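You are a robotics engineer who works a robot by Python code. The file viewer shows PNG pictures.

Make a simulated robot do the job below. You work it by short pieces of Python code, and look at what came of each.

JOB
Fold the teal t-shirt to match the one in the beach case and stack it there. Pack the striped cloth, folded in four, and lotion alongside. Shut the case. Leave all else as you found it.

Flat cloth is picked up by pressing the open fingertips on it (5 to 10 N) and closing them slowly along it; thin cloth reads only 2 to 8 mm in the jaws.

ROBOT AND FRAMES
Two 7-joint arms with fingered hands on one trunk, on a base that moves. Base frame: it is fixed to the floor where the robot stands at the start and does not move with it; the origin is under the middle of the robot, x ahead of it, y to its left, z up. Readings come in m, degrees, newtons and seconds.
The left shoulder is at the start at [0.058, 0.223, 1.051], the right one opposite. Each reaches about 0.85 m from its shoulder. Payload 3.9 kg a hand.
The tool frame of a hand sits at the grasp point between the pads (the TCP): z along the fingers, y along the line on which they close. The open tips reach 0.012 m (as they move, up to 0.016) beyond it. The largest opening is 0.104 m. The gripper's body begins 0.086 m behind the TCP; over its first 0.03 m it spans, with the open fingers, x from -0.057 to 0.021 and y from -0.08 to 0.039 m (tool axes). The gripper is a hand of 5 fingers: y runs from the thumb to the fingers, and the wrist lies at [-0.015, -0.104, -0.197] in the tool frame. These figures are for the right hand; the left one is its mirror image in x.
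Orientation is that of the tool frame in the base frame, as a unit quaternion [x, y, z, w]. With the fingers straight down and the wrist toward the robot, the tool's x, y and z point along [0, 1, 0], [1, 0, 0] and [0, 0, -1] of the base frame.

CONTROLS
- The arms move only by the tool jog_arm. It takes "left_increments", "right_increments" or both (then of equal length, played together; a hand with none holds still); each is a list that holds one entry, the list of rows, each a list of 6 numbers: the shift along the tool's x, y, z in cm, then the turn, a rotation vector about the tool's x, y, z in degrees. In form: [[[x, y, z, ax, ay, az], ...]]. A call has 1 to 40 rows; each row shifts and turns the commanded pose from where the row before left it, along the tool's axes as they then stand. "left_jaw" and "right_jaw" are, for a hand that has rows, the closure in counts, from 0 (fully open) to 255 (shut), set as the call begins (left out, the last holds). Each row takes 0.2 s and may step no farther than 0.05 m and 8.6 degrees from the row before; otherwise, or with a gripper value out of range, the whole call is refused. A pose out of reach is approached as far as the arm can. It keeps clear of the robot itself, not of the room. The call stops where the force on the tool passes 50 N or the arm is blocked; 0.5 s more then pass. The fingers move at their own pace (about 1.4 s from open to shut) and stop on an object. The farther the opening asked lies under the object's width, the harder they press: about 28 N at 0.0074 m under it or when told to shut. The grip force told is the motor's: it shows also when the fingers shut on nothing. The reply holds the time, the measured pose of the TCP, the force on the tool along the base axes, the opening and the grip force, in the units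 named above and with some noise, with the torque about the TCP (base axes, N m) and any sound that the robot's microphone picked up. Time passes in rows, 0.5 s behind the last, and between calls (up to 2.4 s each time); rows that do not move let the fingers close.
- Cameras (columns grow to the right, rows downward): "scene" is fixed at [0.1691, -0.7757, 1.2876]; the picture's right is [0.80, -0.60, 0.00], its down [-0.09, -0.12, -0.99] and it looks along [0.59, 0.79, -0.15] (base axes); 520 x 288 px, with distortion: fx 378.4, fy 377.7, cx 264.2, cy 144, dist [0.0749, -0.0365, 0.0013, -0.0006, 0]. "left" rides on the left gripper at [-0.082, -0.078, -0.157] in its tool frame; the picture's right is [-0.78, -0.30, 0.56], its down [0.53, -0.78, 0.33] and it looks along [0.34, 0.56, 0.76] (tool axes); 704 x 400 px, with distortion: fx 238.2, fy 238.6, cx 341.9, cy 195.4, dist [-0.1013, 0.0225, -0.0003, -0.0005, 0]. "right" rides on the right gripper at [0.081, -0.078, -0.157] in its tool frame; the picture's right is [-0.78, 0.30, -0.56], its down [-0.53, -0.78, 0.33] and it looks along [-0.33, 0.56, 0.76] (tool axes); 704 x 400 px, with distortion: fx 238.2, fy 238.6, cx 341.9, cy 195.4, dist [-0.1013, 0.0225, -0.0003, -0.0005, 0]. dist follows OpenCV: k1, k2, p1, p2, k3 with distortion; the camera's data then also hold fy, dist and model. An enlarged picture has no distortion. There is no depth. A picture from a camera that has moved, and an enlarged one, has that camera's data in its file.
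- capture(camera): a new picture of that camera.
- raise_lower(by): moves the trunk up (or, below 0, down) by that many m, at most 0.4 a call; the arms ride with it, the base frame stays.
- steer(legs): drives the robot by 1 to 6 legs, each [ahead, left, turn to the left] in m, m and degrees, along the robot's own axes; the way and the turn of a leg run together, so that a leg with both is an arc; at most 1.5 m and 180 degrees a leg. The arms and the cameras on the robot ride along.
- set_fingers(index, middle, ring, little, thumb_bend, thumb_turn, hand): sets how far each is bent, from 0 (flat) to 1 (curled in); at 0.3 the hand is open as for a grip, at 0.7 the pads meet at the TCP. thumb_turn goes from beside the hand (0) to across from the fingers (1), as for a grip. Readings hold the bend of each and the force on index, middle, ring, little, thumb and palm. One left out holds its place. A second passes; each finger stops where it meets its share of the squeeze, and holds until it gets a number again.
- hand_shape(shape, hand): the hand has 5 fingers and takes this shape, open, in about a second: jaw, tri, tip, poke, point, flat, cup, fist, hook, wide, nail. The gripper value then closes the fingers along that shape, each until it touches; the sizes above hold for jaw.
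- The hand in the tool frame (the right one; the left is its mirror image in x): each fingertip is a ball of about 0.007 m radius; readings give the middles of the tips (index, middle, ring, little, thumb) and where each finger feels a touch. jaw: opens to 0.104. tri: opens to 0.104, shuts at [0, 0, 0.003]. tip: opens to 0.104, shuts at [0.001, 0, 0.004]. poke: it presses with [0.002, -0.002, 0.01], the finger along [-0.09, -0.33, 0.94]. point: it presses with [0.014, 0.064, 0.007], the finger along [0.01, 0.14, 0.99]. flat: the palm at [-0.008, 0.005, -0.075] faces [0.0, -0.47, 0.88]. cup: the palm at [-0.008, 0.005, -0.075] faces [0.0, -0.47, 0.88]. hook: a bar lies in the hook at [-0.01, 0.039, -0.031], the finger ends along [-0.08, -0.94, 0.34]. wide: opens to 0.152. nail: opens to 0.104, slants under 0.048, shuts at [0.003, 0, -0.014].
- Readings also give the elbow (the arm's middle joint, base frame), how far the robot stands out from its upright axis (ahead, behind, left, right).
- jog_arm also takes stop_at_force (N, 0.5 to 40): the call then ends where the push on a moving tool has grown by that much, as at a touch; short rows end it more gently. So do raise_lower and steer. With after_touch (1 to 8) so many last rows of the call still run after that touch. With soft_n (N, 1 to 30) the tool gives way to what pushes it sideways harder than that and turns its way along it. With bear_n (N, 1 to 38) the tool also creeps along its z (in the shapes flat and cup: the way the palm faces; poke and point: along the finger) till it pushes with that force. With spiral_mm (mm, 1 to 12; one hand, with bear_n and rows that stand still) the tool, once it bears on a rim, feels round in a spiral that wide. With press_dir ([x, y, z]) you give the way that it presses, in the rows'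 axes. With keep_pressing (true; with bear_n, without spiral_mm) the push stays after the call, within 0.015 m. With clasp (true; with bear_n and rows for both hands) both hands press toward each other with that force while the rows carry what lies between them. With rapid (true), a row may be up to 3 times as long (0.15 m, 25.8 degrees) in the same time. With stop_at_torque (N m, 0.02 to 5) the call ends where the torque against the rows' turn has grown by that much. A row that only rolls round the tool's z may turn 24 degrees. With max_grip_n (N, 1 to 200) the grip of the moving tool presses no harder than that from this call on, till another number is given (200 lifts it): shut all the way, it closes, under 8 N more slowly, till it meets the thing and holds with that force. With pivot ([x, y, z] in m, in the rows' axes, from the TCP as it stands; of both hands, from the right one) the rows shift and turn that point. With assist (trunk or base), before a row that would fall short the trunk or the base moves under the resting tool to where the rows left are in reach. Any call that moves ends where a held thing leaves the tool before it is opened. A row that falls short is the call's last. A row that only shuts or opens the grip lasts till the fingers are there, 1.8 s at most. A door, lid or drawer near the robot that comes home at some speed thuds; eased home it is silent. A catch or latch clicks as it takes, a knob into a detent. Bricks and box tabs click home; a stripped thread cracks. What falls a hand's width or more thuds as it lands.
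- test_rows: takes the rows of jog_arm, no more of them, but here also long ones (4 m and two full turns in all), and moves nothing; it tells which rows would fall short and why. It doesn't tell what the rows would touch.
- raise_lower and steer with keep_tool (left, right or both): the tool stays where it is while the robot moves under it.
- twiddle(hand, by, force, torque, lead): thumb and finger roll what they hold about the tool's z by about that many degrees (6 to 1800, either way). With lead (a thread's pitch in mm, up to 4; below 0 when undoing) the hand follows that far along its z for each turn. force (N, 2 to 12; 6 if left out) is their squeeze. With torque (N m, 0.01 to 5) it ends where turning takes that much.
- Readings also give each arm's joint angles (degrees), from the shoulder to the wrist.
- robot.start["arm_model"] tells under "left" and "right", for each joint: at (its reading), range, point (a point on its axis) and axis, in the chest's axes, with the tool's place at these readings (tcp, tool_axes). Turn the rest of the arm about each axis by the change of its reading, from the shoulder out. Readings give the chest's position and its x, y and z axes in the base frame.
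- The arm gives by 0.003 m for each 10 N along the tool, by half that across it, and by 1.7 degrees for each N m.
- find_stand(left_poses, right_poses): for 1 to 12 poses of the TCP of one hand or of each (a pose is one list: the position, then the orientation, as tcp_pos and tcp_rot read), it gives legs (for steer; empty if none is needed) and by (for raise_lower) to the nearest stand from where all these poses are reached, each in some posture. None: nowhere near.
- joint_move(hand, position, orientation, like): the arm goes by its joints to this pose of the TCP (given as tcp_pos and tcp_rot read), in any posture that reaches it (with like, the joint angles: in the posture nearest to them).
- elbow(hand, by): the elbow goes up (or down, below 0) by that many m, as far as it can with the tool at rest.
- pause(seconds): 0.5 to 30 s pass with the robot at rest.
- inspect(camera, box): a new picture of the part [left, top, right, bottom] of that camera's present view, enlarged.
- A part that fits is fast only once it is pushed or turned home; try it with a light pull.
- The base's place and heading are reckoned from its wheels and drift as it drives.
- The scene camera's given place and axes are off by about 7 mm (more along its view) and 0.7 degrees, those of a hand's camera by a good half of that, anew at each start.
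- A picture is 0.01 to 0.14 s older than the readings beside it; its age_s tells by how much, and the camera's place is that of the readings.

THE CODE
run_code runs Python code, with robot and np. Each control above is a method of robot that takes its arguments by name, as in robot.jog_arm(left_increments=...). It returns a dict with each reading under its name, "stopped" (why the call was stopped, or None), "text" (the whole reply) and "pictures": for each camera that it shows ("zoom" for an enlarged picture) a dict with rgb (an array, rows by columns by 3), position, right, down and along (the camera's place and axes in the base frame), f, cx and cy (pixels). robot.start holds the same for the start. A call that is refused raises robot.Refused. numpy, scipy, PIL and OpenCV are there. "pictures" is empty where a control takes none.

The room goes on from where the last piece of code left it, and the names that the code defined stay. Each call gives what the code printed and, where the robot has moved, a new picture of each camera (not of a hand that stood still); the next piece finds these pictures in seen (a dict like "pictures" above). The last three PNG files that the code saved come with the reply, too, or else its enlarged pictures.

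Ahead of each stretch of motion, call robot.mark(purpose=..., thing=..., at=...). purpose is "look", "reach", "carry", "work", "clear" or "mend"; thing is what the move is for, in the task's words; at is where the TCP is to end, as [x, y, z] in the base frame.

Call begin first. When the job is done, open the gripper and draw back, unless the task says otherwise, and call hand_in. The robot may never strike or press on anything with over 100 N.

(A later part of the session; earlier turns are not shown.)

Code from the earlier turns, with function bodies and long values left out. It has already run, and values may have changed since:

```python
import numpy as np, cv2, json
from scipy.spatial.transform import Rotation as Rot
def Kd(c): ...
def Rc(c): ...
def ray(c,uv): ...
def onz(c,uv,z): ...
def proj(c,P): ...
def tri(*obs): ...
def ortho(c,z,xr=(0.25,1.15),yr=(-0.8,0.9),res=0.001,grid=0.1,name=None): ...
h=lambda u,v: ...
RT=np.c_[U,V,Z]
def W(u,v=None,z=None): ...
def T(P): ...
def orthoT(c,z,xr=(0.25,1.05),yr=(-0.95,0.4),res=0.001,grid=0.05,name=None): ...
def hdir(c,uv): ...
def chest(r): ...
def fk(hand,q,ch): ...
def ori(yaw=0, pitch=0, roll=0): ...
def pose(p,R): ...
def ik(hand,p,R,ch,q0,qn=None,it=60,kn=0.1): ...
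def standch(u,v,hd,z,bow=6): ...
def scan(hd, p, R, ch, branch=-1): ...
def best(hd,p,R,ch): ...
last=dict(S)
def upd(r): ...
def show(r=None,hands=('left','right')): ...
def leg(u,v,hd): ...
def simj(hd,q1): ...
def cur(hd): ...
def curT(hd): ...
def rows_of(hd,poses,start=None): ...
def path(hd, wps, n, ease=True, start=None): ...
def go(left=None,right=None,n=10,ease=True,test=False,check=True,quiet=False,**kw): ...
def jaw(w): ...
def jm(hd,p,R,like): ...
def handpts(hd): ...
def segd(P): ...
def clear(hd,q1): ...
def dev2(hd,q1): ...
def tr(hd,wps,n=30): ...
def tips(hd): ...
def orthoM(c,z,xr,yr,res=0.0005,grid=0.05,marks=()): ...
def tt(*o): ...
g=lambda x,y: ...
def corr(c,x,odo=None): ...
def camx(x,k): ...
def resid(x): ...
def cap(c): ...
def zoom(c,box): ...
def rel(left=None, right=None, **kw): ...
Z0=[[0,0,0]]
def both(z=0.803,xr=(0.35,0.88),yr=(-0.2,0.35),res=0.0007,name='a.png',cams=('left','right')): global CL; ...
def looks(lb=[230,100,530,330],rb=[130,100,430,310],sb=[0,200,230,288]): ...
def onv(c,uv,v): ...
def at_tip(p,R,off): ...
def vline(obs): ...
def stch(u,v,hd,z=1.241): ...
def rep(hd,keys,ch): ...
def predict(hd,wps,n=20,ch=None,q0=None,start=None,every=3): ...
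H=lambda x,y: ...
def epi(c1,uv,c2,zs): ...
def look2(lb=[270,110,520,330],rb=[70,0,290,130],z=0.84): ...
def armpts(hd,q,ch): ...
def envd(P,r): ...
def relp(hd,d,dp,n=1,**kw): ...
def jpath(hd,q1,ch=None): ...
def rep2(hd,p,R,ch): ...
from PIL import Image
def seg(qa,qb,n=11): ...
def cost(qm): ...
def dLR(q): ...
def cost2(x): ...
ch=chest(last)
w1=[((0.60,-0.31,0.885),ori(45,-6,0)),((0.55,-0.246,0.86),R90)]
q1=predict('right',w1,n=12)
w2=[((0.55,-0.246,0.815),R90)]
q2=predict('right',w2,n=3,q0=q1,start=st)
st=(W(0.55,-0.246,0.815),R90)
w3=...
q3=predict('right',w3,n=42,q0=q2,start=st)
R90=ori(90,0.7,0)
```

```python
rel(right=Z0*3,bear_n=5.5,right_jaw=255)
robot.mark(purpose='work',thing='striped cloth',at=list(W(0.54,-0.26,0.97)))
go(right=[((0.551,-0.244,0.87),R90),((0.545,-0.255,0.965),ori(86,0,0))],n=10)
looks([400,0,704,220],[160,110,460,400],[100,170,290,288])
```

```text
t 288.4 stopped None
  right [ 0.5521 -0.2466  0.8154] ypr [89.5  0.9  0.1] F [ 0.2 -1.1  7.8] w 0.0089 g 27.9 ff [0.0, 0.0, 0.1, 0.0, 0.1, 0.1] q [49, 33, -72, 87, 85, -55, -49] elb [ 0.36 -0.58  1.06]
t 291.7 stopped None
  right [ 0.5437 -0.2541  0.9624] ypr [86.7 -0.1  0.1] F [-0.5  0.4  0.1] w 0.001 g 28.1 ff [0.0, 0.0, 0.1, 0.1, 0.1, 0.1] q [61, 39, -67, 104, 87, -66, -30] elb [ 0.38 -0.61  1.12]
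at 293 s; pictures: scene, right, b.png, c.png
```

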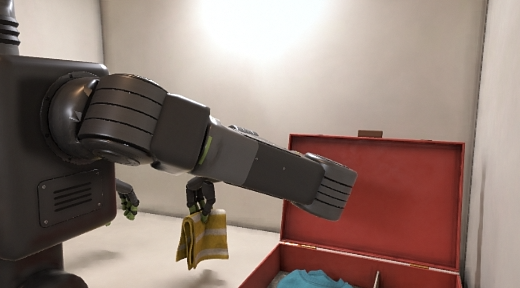

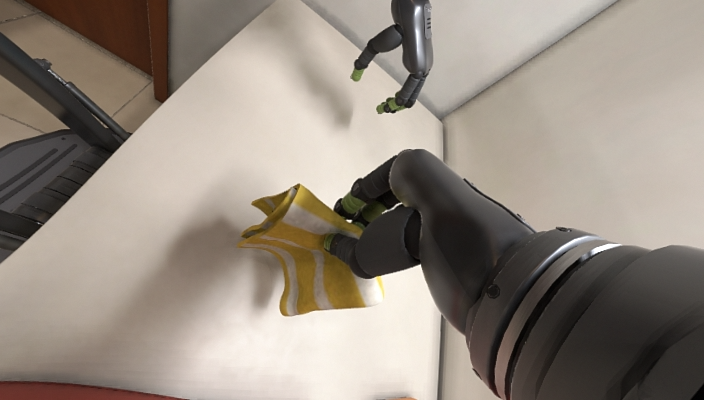

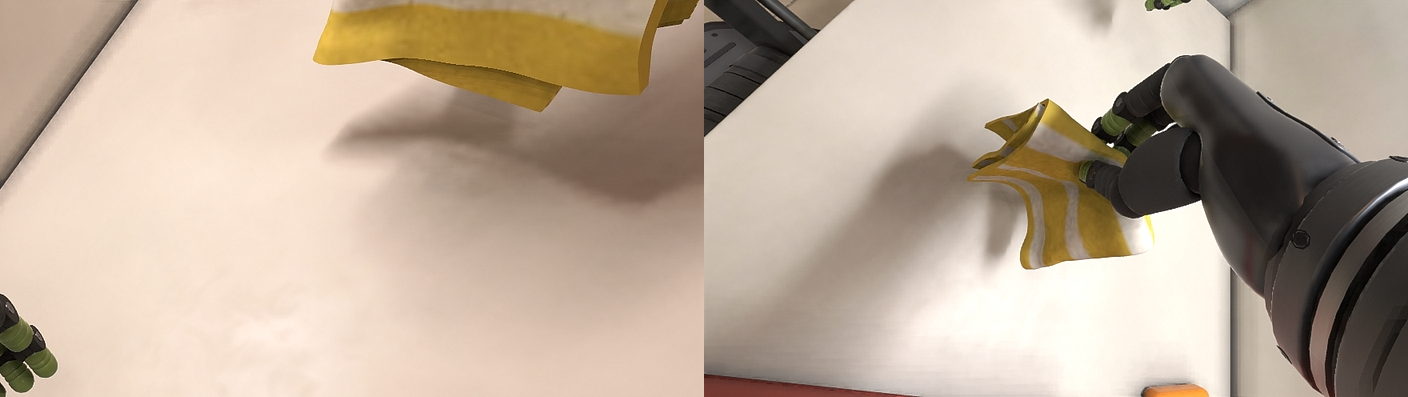

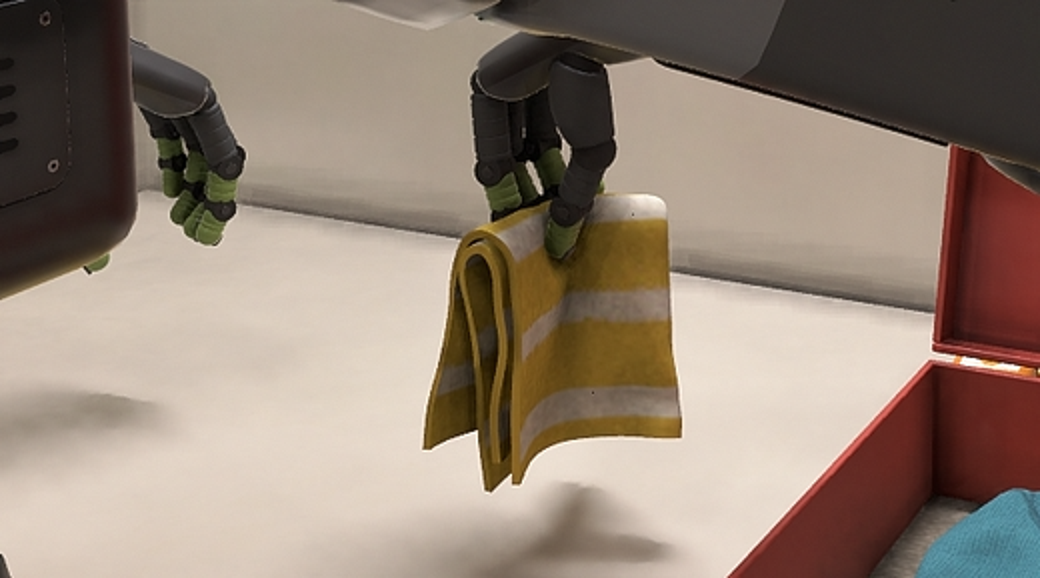

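```python
ch=chest(last)
w3=[((0.525,-0.34,1.015),ori(72,0,0)),((0.44,-0.60,1.02),ori(25,-5,0)),((0.375,-0.752,1.005),ori(0,-12,0))]
q3=predict('right',w3,n=18);print(envd(*armpts('right',q3,ch)));print(tr('right',w3))
w4=[((0.41,-0.752,0.935),ori(0,-18,0)),((0.465,-0.752,0.88),ori(0,-22,0)),((0.50,-0.752,0.835),ori(0,-22,0))]
q4=predict('right',w4,n=12,q0=q3,start=(W(w3[-1][0]),w3[-1][1]));print(envd(*armpts('right',q4,ch)))
print(tr('right',w3+w4,40))
P,R,pts,ax=fk('right',q3,ch);print(T(pts).round(2))
```

```text
[ 0.53 -0.33  1.01] [62, 55, -61, 116, 90, -66, -19] elb [ 0.33 -0.67  1.16] err 0.0
   [ 0.5  -0.41  1.02] [58, 71, -58, 123, 90, -61, -12] elb [ 0.25 -0.72  1.19] err 0.0
   [ 0.48 -0.5   1.02] [54, 90, -58, 126, 93, -53, -8] elb [ 0.16 -0.74  1.24] err 0.0
   [ 0.45 -0.59  1.02] [52, 106, -62, 125, 97, -45, -8] elb [ 0.09 -0.73  1.29] err 0.0
   [ 0.41 -0.67  1.02] [52, 115, -68, 119, 103, -42, -10] elb [ 0.06 -0.72  1.32] err 0.0
   [ 0.38 -0.75  1.  ] [51, 118, -73, 110, 106, -42, -11] elb [ 0.04 -0.71  1.33] err 0.0
{'lid': np.float64(0.21804827255127132), 'box': np.float64(0.09819999999999998), 'tab': np.float64(0.17419999999999994), 'wall': np.float64(0.053099999999999974)}
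every row is in reach
   [ 0.4  -0.75  0.96] [46, 109, -73, 105, 100, -42, -6] elb [ 0.08 -0.73  1.31] err 0.0
   [ 0.43 -0.75  0.91] [44, 99, -71, 97, 95, -46, -3] elb [ 0.13 -0.74  1.27] err 0.0
   [ 0.47 -0.75  0.88] [45, 88, -69, 86, 91, -50, -2] elb [ 0.17 -0.74  1.23] err 0.0
   [ 0.5  -0.75  0.84] [45, 79, -69, 76, 89, -50, -5] elb [ 0.21 -0.73  1.19] err 0.0
{'lid': np.float64(0.06926518201147158), 'box': np.float64(-0.04), 'tab': np.float64(-0.005200000000000059), 'wall': np.float64(0.053099999999999974)}
every row is in reach
[[ 0.14 -0.34  1.24]
 [ 0.14 -0.41  1.24]
 [ 0.11 -0.5   1.27]
 [ 0.04 -0.71  1.33]
 [ 0.13 -0.74  1.3 ]
 [ 0.31 -0.77  1.22]
 [ 0.34 -0.77  1.17]]
at 293 s; pictures: scene
```

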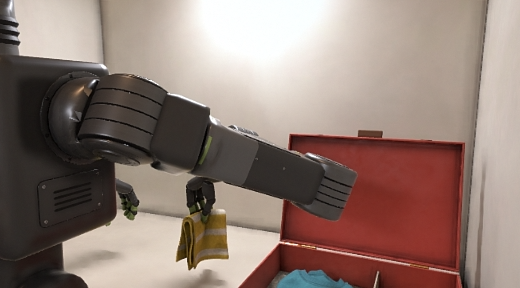

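```python
robot.mark(purpose='carry',thing='striped cloth',at=list(W(0.50,-0.752,0.835)))
go(right=w3,n=22,stop_at_force=None) if False else go(right=w3,n=22)
c=cap('right')
Image.fromarray(np.hstack([orthoM(c,z,(0.28,0.70),(-0.92,-0.55),0.0006,marks=list(tips('right'))) for z in(0.876,0.855)])).save('a.png')
looks(None,[100,100,460,400],[300,130,520,288])
```

```text
t 298.7 stopped None
  right [ 0.3718 -0.7492  1.0046] ypr [ -0.1 -11.8   0.1] F [-1.5 -0.8  0.1] w 0.0 g 28.4 ff [0.0, 0.0, 0.0, 0.0, 0.0, 0.0] q [51, 119, -74, 111, 106, -41, -10] elb [ 0.03 -0.7   1.34]
at 299 s; pictures: scene, right, a.png, b.png, c.png
```

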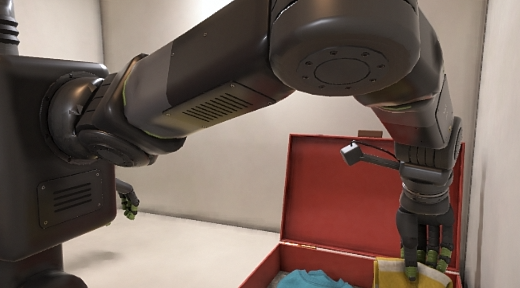

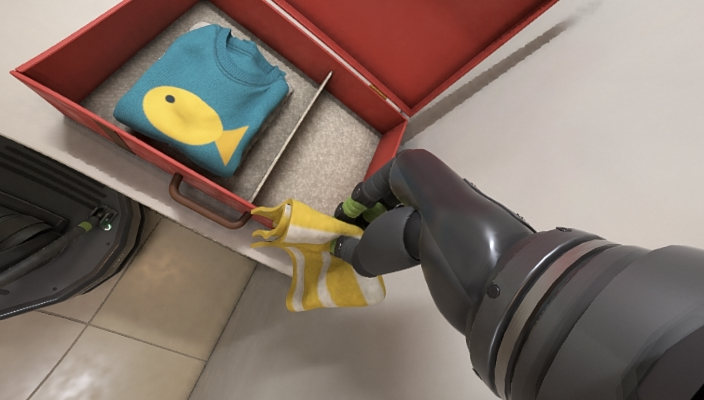

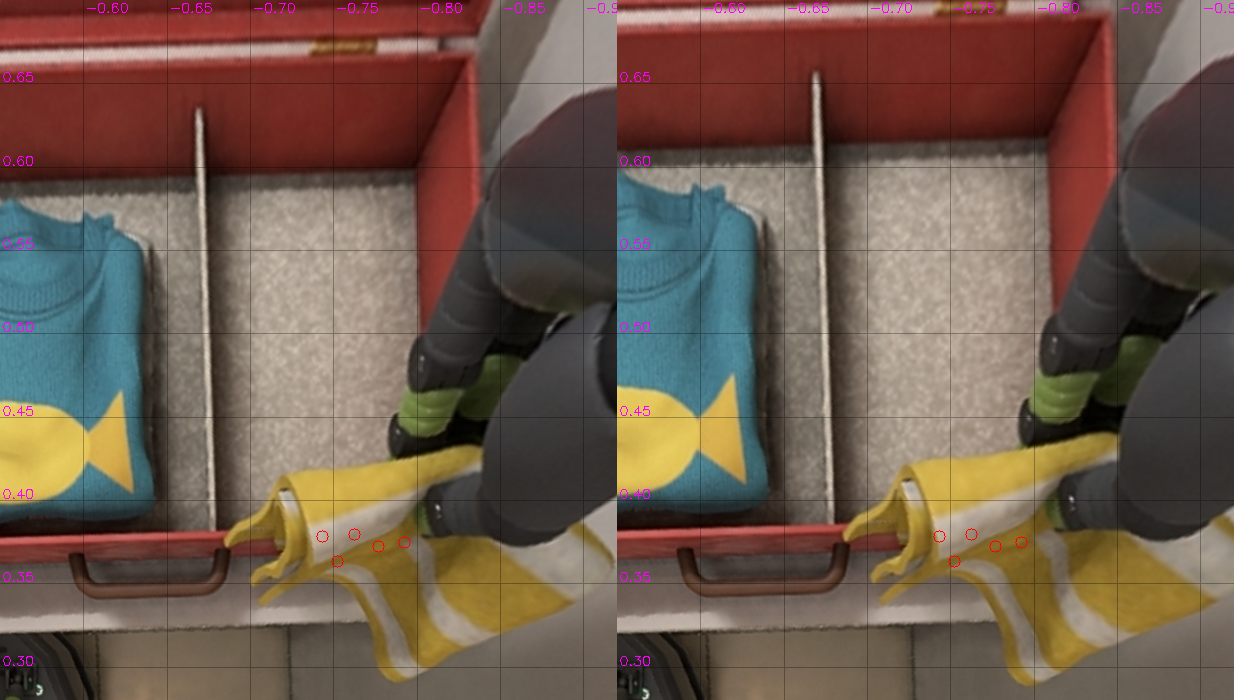

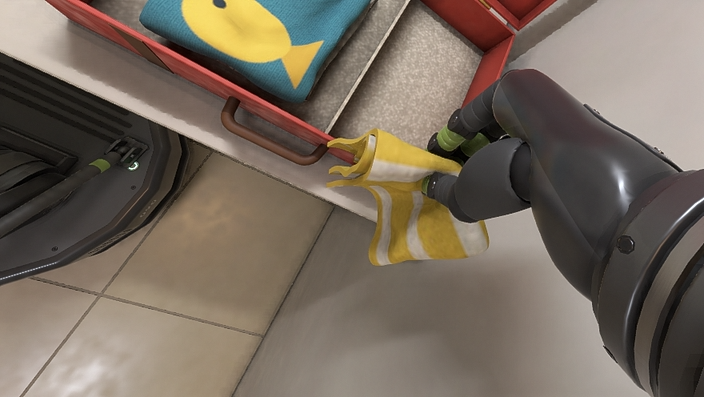

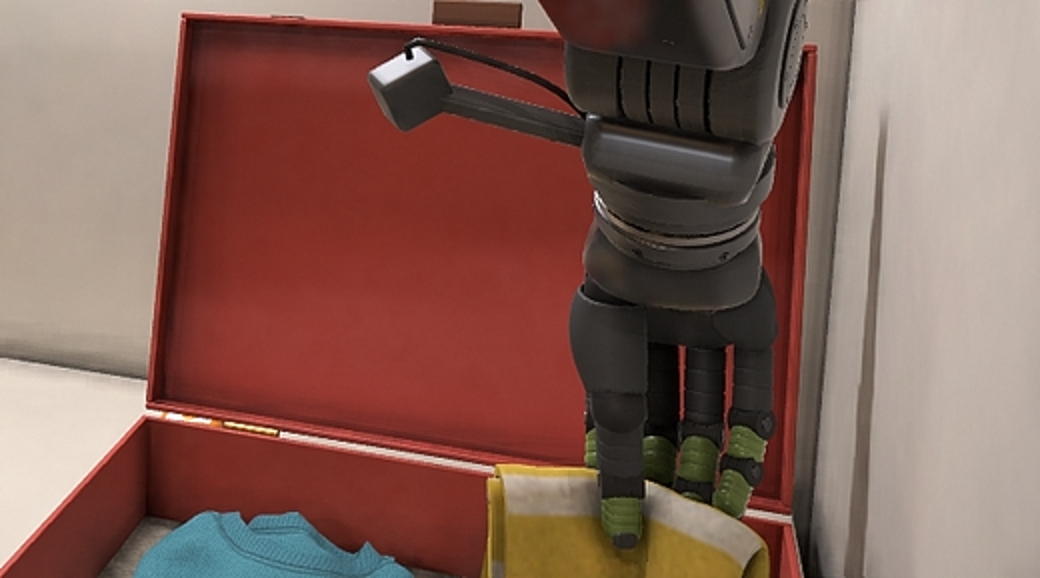

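```python
go(right=[((0.42,-0.757,0.955),ori(1,-17,0)),((0.475,-0.759,0.90),ori(2,-22,0))],n=9)
c=cap('right')
Image.fromarray(np.hstack([orthoM(c,z,(0.28,0.70),(-0.92,-0.55),0.0006,marks=list(tips('right'))) for z in(0.876,0.83)])).save('a.png')
looks(None,[100,100,460,400],[300,130,520,288])
```

```text
t 301.9 stopped None
  right [ 0.4742 -0.7615  0.9009] ypr [  1.4 -21.7  -0.3] F [ 0.3 -1.  -0.4] w 0.0 g 28.2 ff [0.0, 0.1, 0.0, 0.0, 0.0, 0.0] q [45, 88, -65, 86, 92, -54, -5] elb [ 0.17 -0.74  1.23]
at 302 s; pictures: scene, right, a.png, b.png, c.png
```

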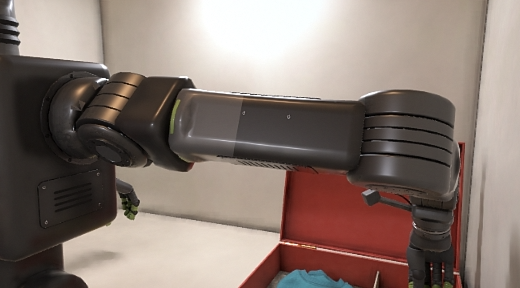

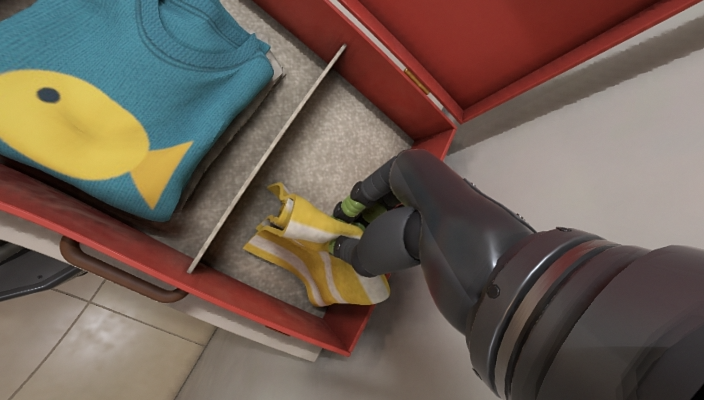

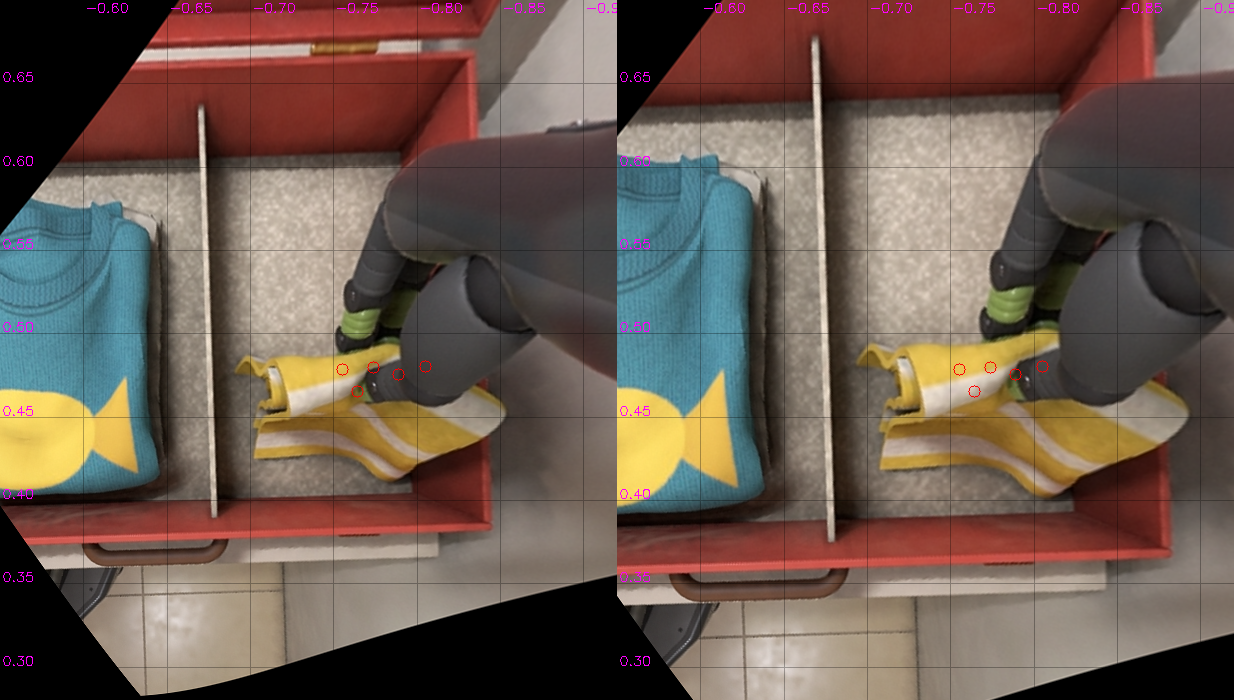

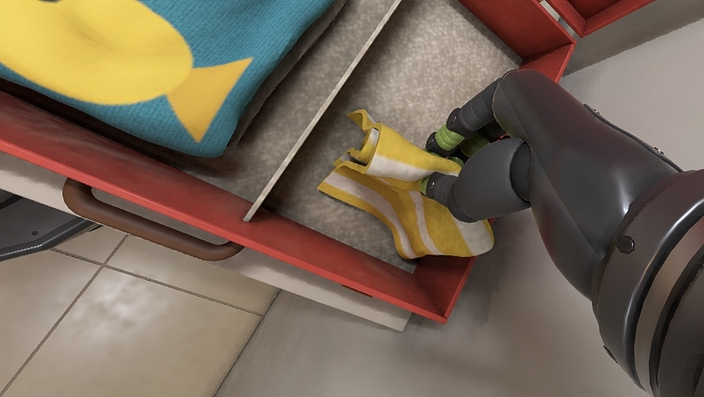

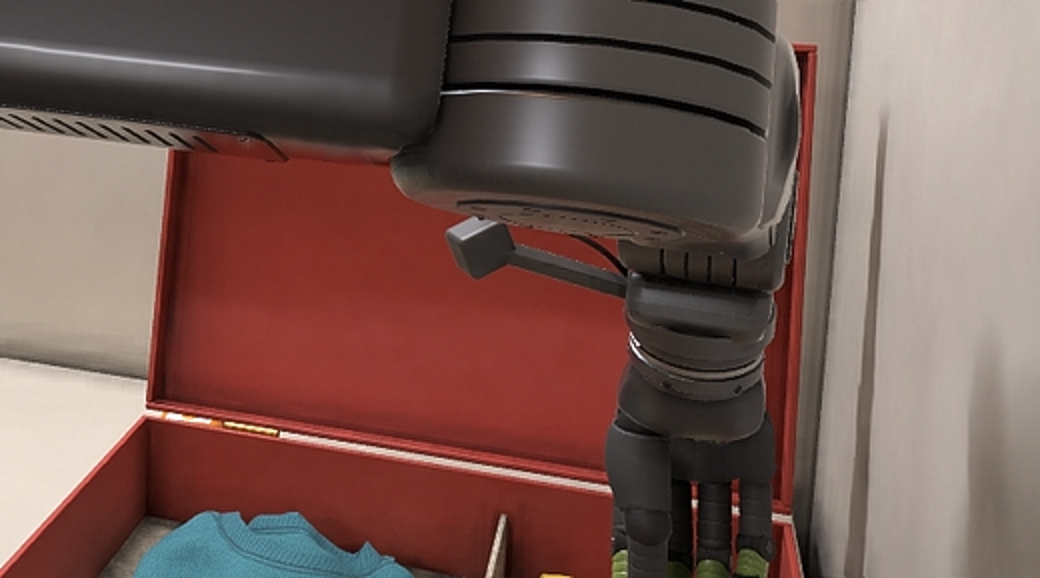

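```python
robot.mark(purpose='mend',thing='striped cloth',at=list(W(0.34,-0.755,0.96)))
wa=[((0.465,-0.758,0.965),ori(2,-20,0)),((0.42,-0.756,1.012),ori(2,-16,0)),((0.355,-0.756,1.005),ori(2,-14,0)),((0.335,-0.756,0.965),ori(2,-15,0))]
qa=predict('right',wa,n=12);print(envd(*armpts('right',qa,chest(last))))
go(right=wa,n=14)
c=cap('right')
Image.fromarray(np.hstack([orthoM(c,z,(0.22,0.60),(-0.92,-0.55),0.0006,marks=list(tips('right'))) for z in(0.876,0.85)])).save('a.png')
looks(None,[100,100,460,400],None)
```

```text
[ 0.47 -0.76  0.96] [48, 94, -62, 91, 94, -59, -5] elb [ 0.14 -0.74  1.25] err 0.0
   [ 0.43 -0.76  1.01] [50, 106, -63, 101, 101, -56, -7] elb [ 0.09 -0.73  1.3 ] err 0.0
   [ 0.37 -0.76  1.01] [52, 118, -73, 109, 107, -47, -13] elb [ 0.04 -0.71  1.33] err 0.0
   [ 0.34 -0.76  0.96] [52, 119, -82, 111, 106, -38, -17] elb [ 0.03 -0.71  1.33] err 0.0
{'lid': np.float64(0.24239176521819697), 'box': np.float64(0.05540000000000004), 'tab': np.float64(0.1314), 'wall': np.float64(0.047299999999999946)}
t 305.7 stopped None
  right [ 0.3352 -0.7577  0.9643] ypr [  2.3 -15.3   0.2] F [-0.4  0.1 -1.9] w 0.0 g 28.3 ff [0.0, 0.1, 0.1, 0.1, 0.0, 0.0] q [54, 119, -84, 110, 106, -40, -17] elb [ 0.03 -0.71  1.33]
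at 306 s; pictures: scene, right, a.png, b.png
```

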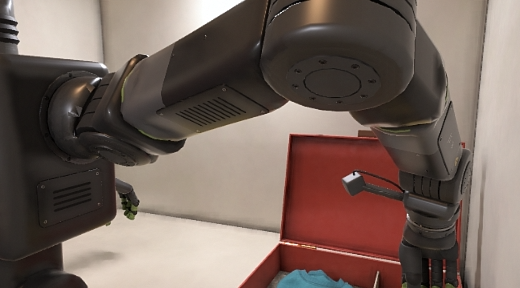

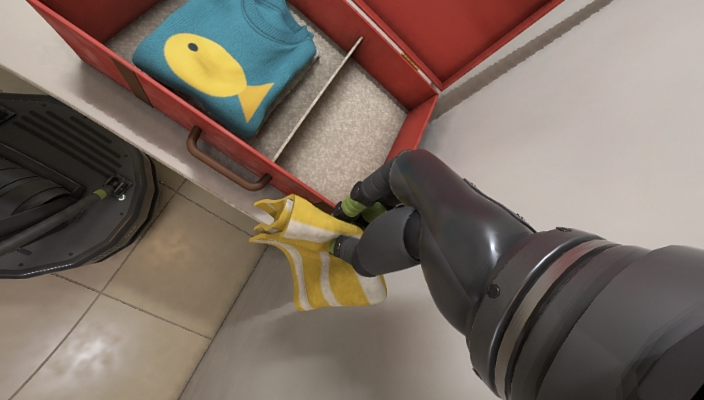

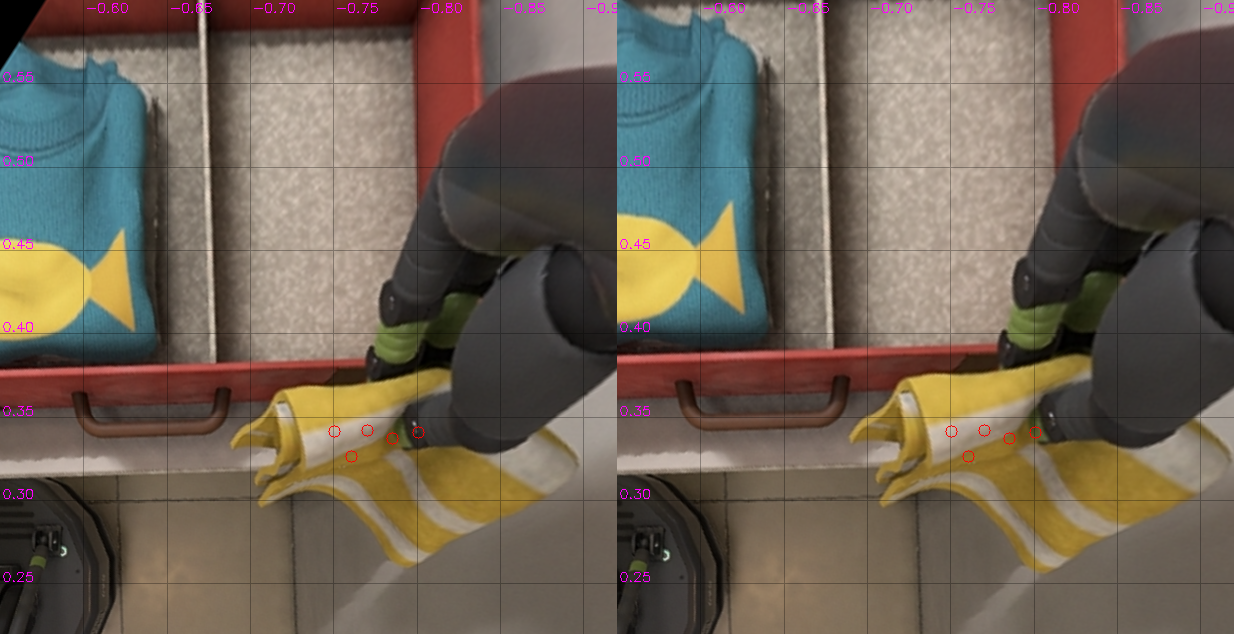

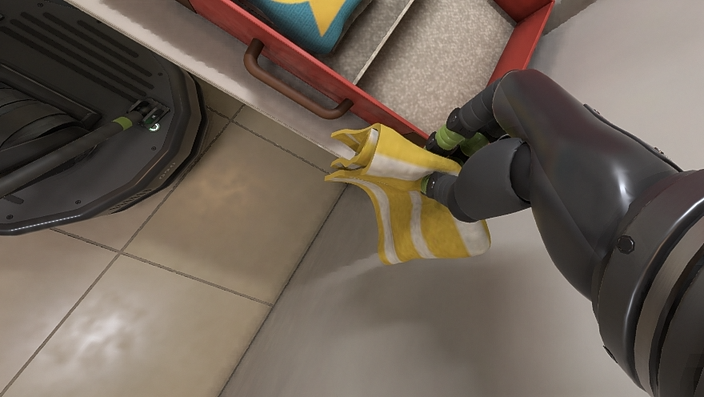

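```python
robot.mark(purpose='carry',thing='striped cloth',at=list(W(0.495,-0.757,0.83)))
wb=[((0.365,-0.756,0.93),ori(2,-19,0)),((0.405,-0.756,0.908),ori(2,-22,0)),((0.433,-0.756,0.872),ori(2,-22,0)),((0.452,-0.756,0.84),ori(2,-22,0))]
go(right=wb,n=13)
c=cap('right')
Image.fromarray(np.hstack([orthoM(c,z,(0.28,0.60),(-0.92,-0.55),0.0006,marks=list(tips('right'))) for z in(0.876,0.83)])).save('a.png')
looks(None,[100,100,460,400],None)
```

```text
t 309.6 stopped None
  right [ 0.4525 -0.7561  0.841 ] ypr [  2.  -21.7  -0. ] F [-0.1 -0.4 -0.2] w 0.0 g 28.0 ff [0.0, 0.0, 0.0, 0.0, 0.1, 0.0] q [46, 87, -78, 85, 92, -43, -6] elb [ 0.18 -0.74  1.22]
at 310 s; pictures: scene, right, a.png, b.png
```

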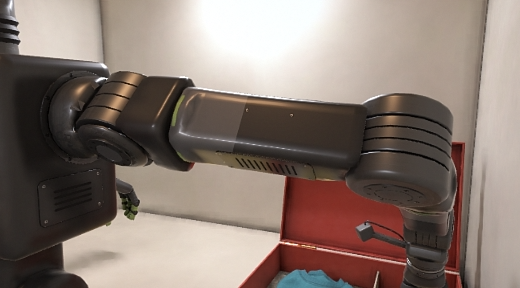

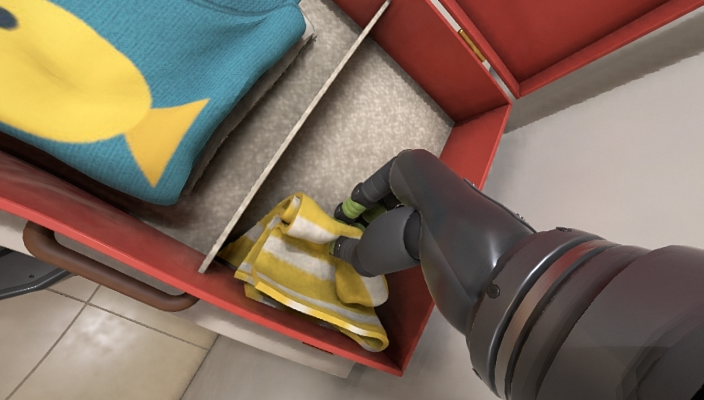

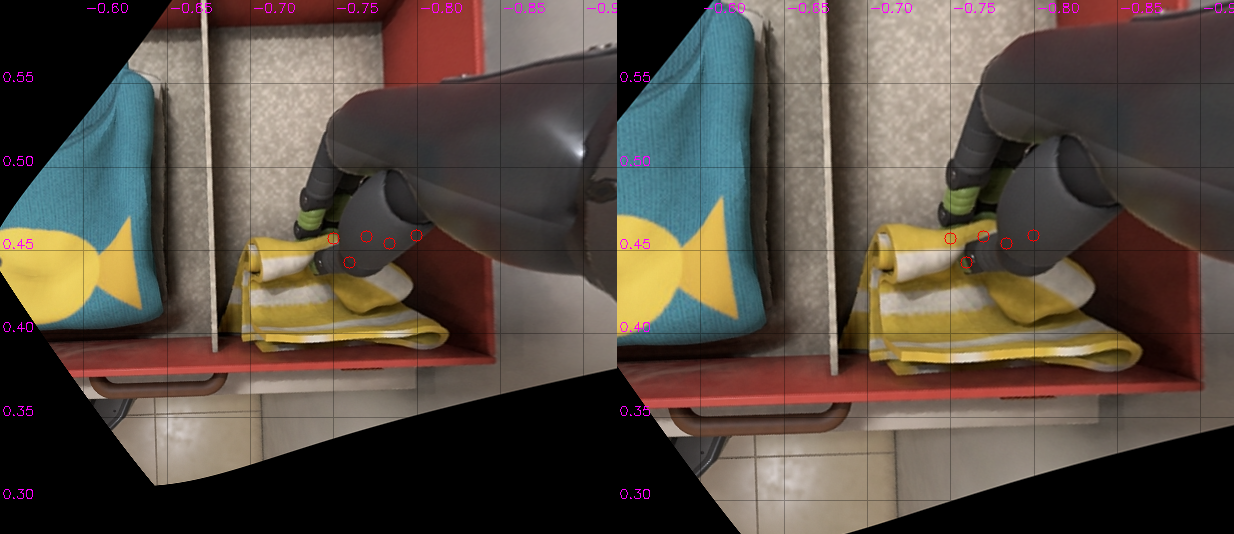

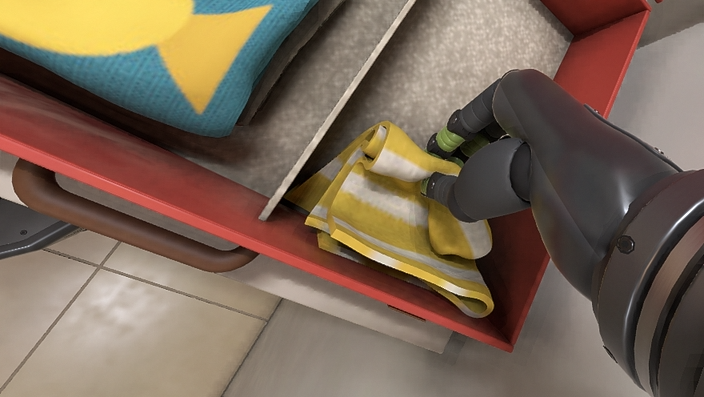

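```python
go(right=[((0.475,-0.758,0.838),ori(2,-25,0)),((0.497,-0.759,0.836),ori(2,-28,0))],n=6)
c=cap('right')
Image.fromarray(np.hstack([orthoM(c,z,(0.34,0.68),(-0.92,-0.55),0.0006,marks=list(tips('right'))) for z in(0.876,0.82)])).save('a.png')
looks(None,[120,130,440,400],None);print(tips('right').round(3))
```

```text
t 311.3 stopped None
  right [ 0.4974 -0.7586  0.8356] ypr [  1.7 -28.2  -0.2] F [0.5 0.6 0.2] w 0.0 g 27.3 ff [0.0, 0.1, 0.0, 0.0, 0.0, 0.1] q [51, 75, -74, 71, 89, -57, -8] elb [ 0.22 -0.72  1.18]
[[ 0.501 -0.752  0.828]
 [ 0.503 -0.772  0.828]
 [ 0.499 -0.786  0.835]
 [ 0.505 -0.802  0.846]
 [ 0.488 -0.761  0.837]]
at 311 s; pictures: scene, right, a.png, b.png
```

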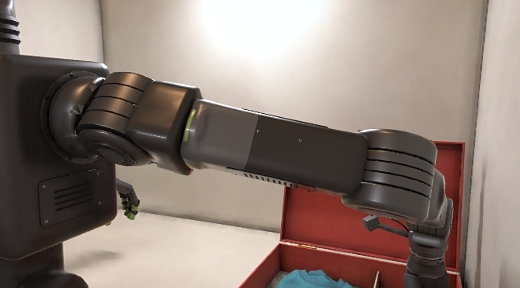

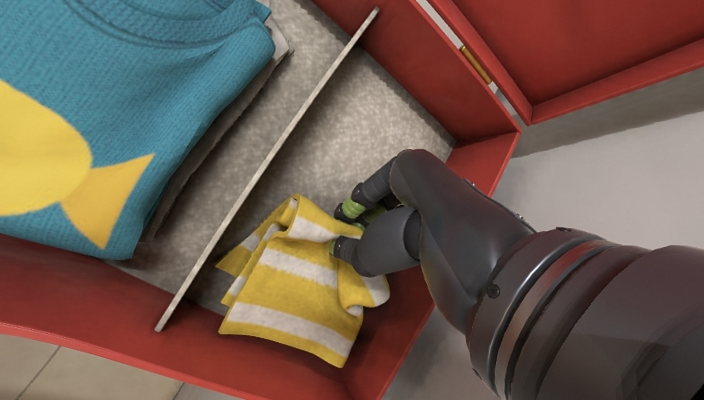

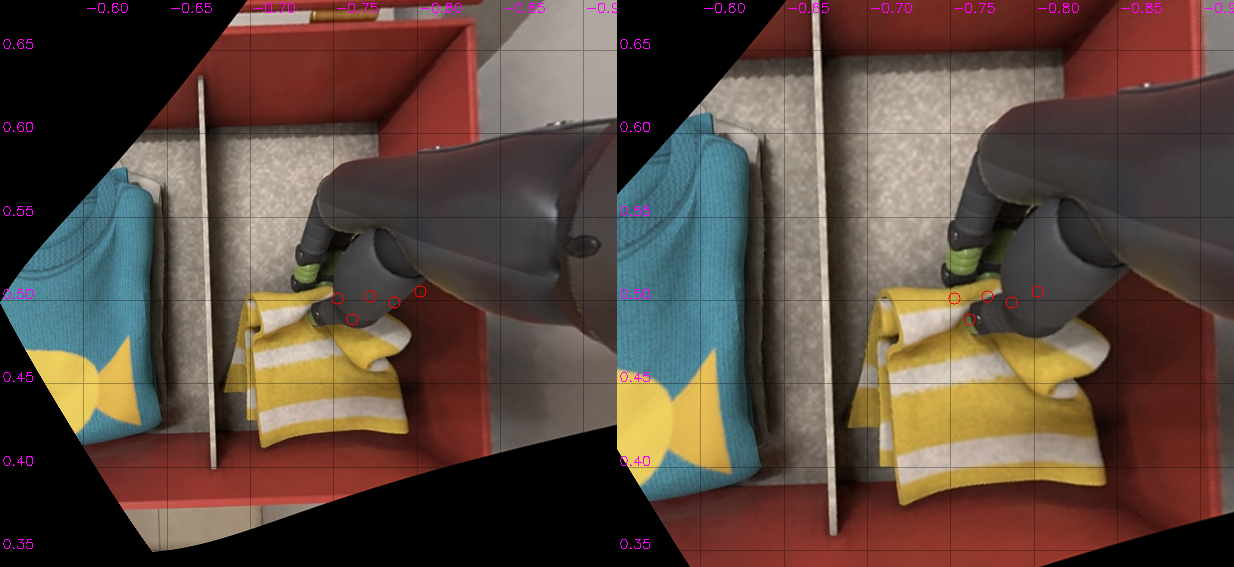

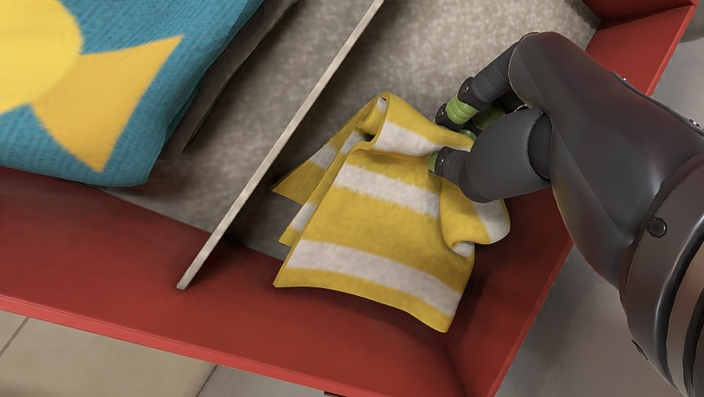

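```python
robot.mark(purpose='clear',thing='striped cloth',at=list(W(0.55,-0.763,0.87)))
go(right=[((0.515,-0.761,0.838),ori(2,-20,0)),((0.545,-0.764,0.841),ori(2,-10,0)),((0.556,-0.762,0.872),ori(2,-8,0))],n=9,right_jaw=jaw(0.045))
c=cap('right')
Image.fromarray(np.hstack([orthoM(c,z,(0.34,0.68),(-0.92,-0.55),0.0006,marks=list(tips('right'))) for z in(0.876,0.82)])).save('a.png')
looks(None,[120,130,440,400],None);print(tips('right').round(3))
```

```text
t 313.5 stopped None
  right [ 0.5563 -0.7626  0.8719] ypr [ 2.1 -8.   0.2] F [-0.   0.6 -0.1] w 0.046 g 0.1 ff [0.0, 0.0, 0.1, 0.0, 0.0, 0.0] q [48, 80, -70, 76, 95, -39, -12] elb [ 0.21 -0.73  1.2 ]
[[ 0.585 -0.756  0.865]
 [ 0.587 -0.772  0.864]
 [ 0.586 -0.788  0.868]
 [ 0.592 -0.804  0.879]
 [ 0.526 -0.763  0.874]]
at 314 s; pictures: scene, right, a.png, b.png
```

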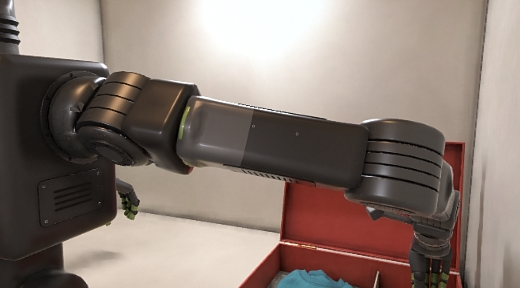

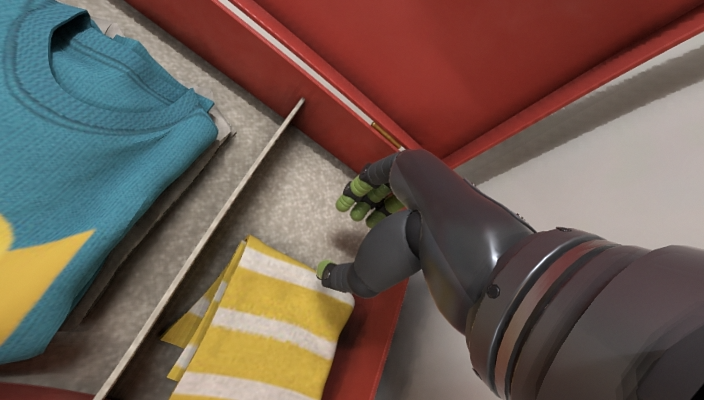

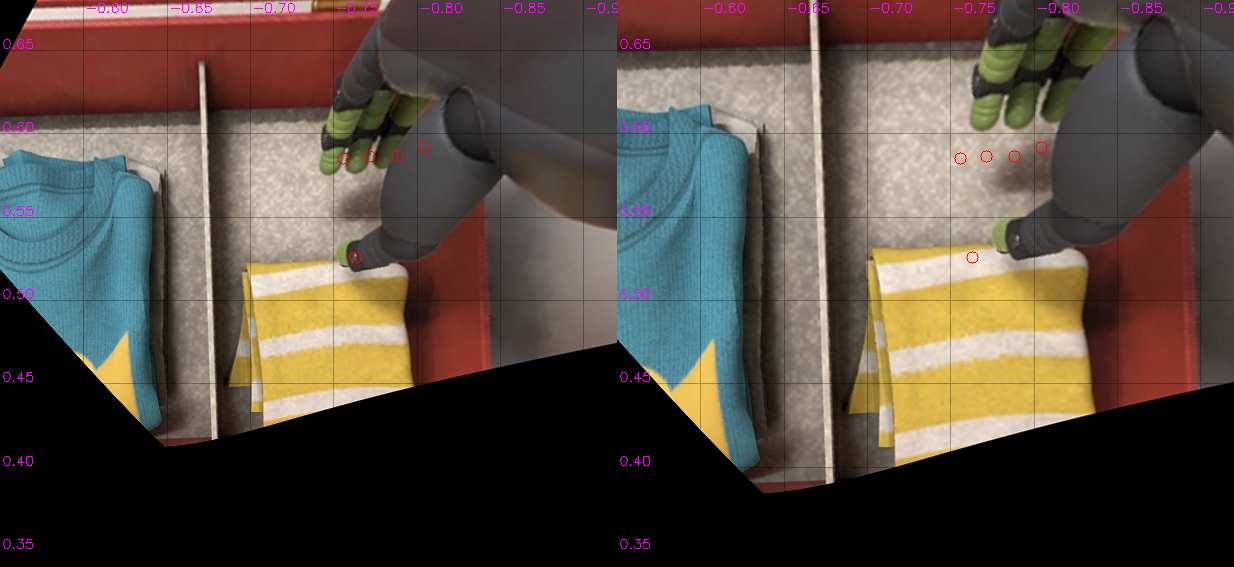

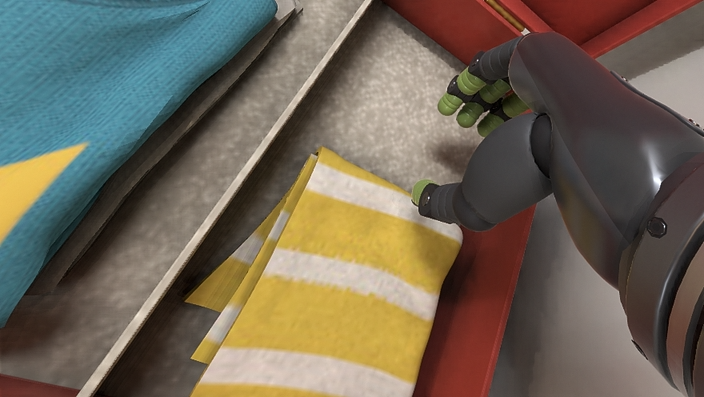

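```python
ch=chest(last)
RL=ori(-81,0,25)
print('tool axes in table frame',(RT.T@RL).round(2))
wl=[((0.53,-0.74,0.94),ori(0,0,0)),((0.55,-0.50,0.96),ori(-15,5,0)),((0.66,-0.33,0.93),ori(-50,5,15)),((0.785,-0.33,0.88),ori(-81,0,25)),((0.796,-0.409,0.86),RL),((0.796,-0.409,0.82),RL)]
q=predict('right',wl,n=36)
print(tr('right',wl,40))
P,R,pts,ax=fk('right',q,ch);print(T(pts).round(3))
```

```text
tool axes in table frame [[ 0.9   0.16  0.42]
 [ 0.14 -0.99  0.07]
 [ 0.42  0.   -0.91]]
   [ 0.53 -0.74  0.94] [48, 93, -69, 93, 90, -33, 1] elb [ 0.15 -0.74  1.25] err 0.0
   [ 0.52 -0.7   0.95] [47, 97, -70, 107, 71, -31, 26] elb [ 0.13 -0.74  1.26] err 0.0
   [ 0.52 -0.63  0.96] [49, 95, -70, 120, 48, -42, 55] elb [ 0.14 -0.74  1.25] err 0.0
   [ 0.53 -0.55  0.96] [51, 83, -69, 129, 36, -61, 72] elb [ 0.19 -0.74  1.21] err 0.0
   [ 0.56 -0.48  0.96] [53, 68, -68, 128, 30, -78, 82] elb [ 0.26 -0.71  1.16] err 0.0
   [ 0.6  -0.42  0.95] [54, 51, -69, 121, 24, -91, 94] elb [ 0.33 -0.66  1.12] err 0.0
   [ 0.64 -0.36  0.94] [55, 36, -69, 110, 18, -99, 104] elb [ 0.37 -0.59  1.09] err 0.0
   [ 0.67 -0.32  0.93] [55, 25, -69, 98, 14, -102, 114] elb [ 0.4  -0.53  1.07] err 0.0
   [ 0.72 -0.32  0.91] [56, 15, -67, 79, 10, -99, 122] elb [ 0.41 -0.48  1.07] err 0.0
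   [ 0.78 -0.33  0.88] [59, 6, -64, 54, 8, -90, 129] elb [ 0.43 -0.43  1.08] err 0.0
   [ 0.8  -0.39  0.87] [59, 10, -62, 50, 9, -83, 128] elb [ 0.43 -0.46  1.08] err 0.0
   [ 0.8  -0.41  0.82] [56, 9, -63, 42, 8, -75, 129] elb [ 0.42 -0.45  1.07] err 0.0
every row is in reach
[[ 0.144 -0.344  1.242]
 [ 0.144 -0.414  1.242]
 [ 0.224 -0.429  1.188]
 [ 0.419 -0.448  1.067]
 [ 0.508 -0.418  1.035]
 [ 0.684 -0.321  0.992]
 [ 0.707 -0.351  0.953]]
at 314 s; pictures: scene
```

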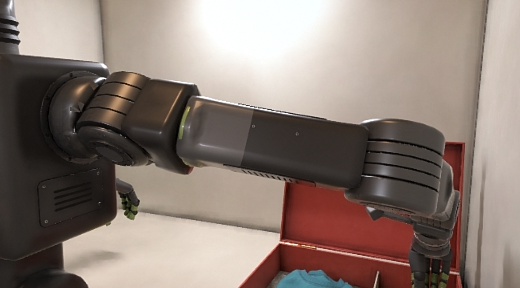

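```python
print(last['stands out'],last['trunk travel left (down, up)'],T(last['chest position']))
def handmodel(w=0.07):
    a=w/2+0.007;o=[]
    for x,z in((0.006,0.003),(-0.011,0.004),(-0.028,0),(-0.043,-0.019)):
        tip=np.array([x,a,z]);pip=np.array([x*1.15+0.002,a*0.55+0.03,-0.045+0.4*z]);mcp=np.array([x*1.2+0.004,0.027,-0.092])
        for t in(0,.5): o.append((tip+(pip-tip)*t,0.008));o.append((pip+(mcp-pip)*t,0.010))
        o.append((mcp,0.012))
        wr=np.array([-0.015+(x+0.018)*0.7,-0.06,-0.15])
        for t in(.33,.66,1): o.append((mcp+(wr-mcp)*t,0.014+0.008*t))
    for t in(0,.33,.66,1): o.append((np.array([0,-a,0.002])*(1-t)+t*np.array([0,-0.055,-0.1]),0.008+0.012*t))
    o+=[(np.array([-0.015,-0.08,-0.155]),0.042),(np.array([-0.015,-0.104,-0.197]),0.048),(np.array([0.085,-0.08,-0.165]),0.025)]
    return np.array([p for p,r in o]),np.array([r for p,r in o])
LID=dict(h=np.array([0.665,0.876]),ang=107,L=0.297,d=0.033,vl=-0.415,vr=-0.835)
def dlid(P,ang=None):
    a=np.radians(LID['ang'] if ang is None else ang);e=np.array([-np.cos(a),np.sin(a)]);n=np.array([np.sin(a),np.cos(a)])
    Q=P[:,[0,2]]-LID['h'];X=np.c_[Q@e,Q@n,P[:,1]]
    return np.linalg.norm(np.maximum(0,np.maximum(X-[LID['L'],LID['d'],LID['vl']],[0,0,LID['vr']]-X)),axis=1)
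def dbox(P): return np.linalg.norm(np.maximum(0,np.maximum(P-[0.668,-0.415,0.876],[0.37,-0.84,0.8]-P)),axis=1)
def hclear(p,R,w=0.07):
    H,r=handmodel(w);P=np.array(p)+T(H@R.T);return round((dlid(P)-r).min(),3),round((dbox(P)-r).min(),3),round((P[:,2]-r).min()-0.8,3)
qg=np.array([56,9,-63,42,8,-75,129.])
for dz in(0,-0.1):
  c2=(ch[0]+[0,0,dz],ch[1])
  for roll in(25,15,8):
    for pitch in(0,8):
        R=ori(-81,pitch,roll);p=(0.803,-0.405,0.818)
        q,e,pts=ik('right',W(p),R,c2,qg,qg)
        A,r=armpts('right',q,c2)
        print(dz,roll,pitch,q.round().astype(int).tolist(),round(e,4),hclear(p,R),'arm',round((dlid(A[:7])-r[:7]).min(),3),round((dbox(A[:7])-r[:7]).min(),3))
```

```text
[0.493, 0.329, 0.575, 0.634] [-0.356, 0.035] [ 0.1056 -0.1915  1.2421]
0 25 0 [57, 7, -63, 37, 8, -72, 129] 0.0 (np.float64(-0.006), np.float64(0.039), np.float64(-0.002)) arm 0.043 0.097
0 25 8 [58, 2, -67, 31, 3, -73, 132] 0.0 (np.float64(-0.003), np.float64(0.038), np.float64(0.002)) arm 0.066 0.101
0 15 0 [66, -6, -60, 7, 12, -65, 116] 0.0019 (np.float64(0.005), np.float64(0.059), np.float64(0.003)) arm 0.047 0.118
0 15 8 [63, -4, -65, 17, 7, -73, 121] 0.0107 (np.float64(0.008), np.float64(0.058), np.float64(0.002)) arm 0.07 0.12
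0 8 0 [65, -2, -60, 17, 14, -76, 112] 0.0221 (np.float64(0.014), np.float64(0.072), np.float64(0.004)) arm 0.048 0.128
0 8 8 [64, -4, -65, 17, 9, -78, 115] 0.0282 (np.float64(0.017), np.float64(0.071), np.float64(0.002)) arm 0.07 0.129
-0.1 25 0 [62, 13, -60, 56, 11, -88, 124] 0.0 (np.float64(-0.006), np.float64(0.039), np.float64(-0.002)) arm 0.043 0.053
-0.1 25 8 [62, 11, -64, 53, 6, -90, 125] 0.0 (np.float64(-0.003), np.float64(0.038), np.float64(0.002)) arm 0.057 0.053
-0.1 15 0 [67, 7, -60, 42, 15, -89, 115] 0.0 (np.float64(0.005), np.float64(0.059), np.float64(0.003)) arm 0.04 0.077
-0.1 15 8 [67, 4, -64, 39, 10, -90, 116] 0.0 (np.float64(0.008), np.float64(0.058), np.float64(0.002)) arm 0.055 0.077
-0.1 8 0 [72, 0, -58, 24, 16, -87, 107] 0.0 (np.float64(0.014), np.float64(0.072), np.float64(0.004)) arm 0.042 0.105
-0.1 8 8 [72, -5, -62, 17, 11, -85, 109] 0.0 (np.float64(0.017), np.float64(0.071), np.float64(0.002)) arm 0.064 0.114
at 314 s; pictures: none, as the robot has not moved
```

```python
print(robot.start['chest position'],robot.start['chest axes'],robot.start['trunk travel left (down, up)'],robot.start['stands out'])
print(last['chest position'],last['chest axes'],last['robot x, y, heading'])
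def pose(p,R): return [float(x) for x in np.r_[W(p),Rot.from_matrix(R).as_quat()]]
for roll in(15,10,5):
    r=robot.find_stand(right_poses=[pose((0.803,-0.405,0.816),ori(-81,5,roll)),pose((0.595,-0.757,0.825),ori(-70,5,roll))])
    print(roll,r['text'][:300])
Image.fromarray(zoom('scene',[0,40,200,288])['rgb']).save('c.png')
```

```text
[0.0193, -0.0014, 1.0563] [[0.9858, 0.0002, -0.1677], [0.0, 1.0, 0.0009], [0.1677, -0.0009, 0.9858]] [-0.175, 0.216] [0.583, 0.424, 0.371, 0.518]
[0.1872, -0.113, 1.2421] [[0.867, 0.4982, -0.0054], [-0.4982, 0.8671, 0.0009], [0.0052, 0.0019, 1.0]] [0.2129, -0.0973, 30.1]
15 legs: []
by: -0.3
10 legs: []
by: -0.3
5 legs: [[0.075, 0.0, 0.0]]
by: -0.2
at 314 s; pictures: scene, c.png
```

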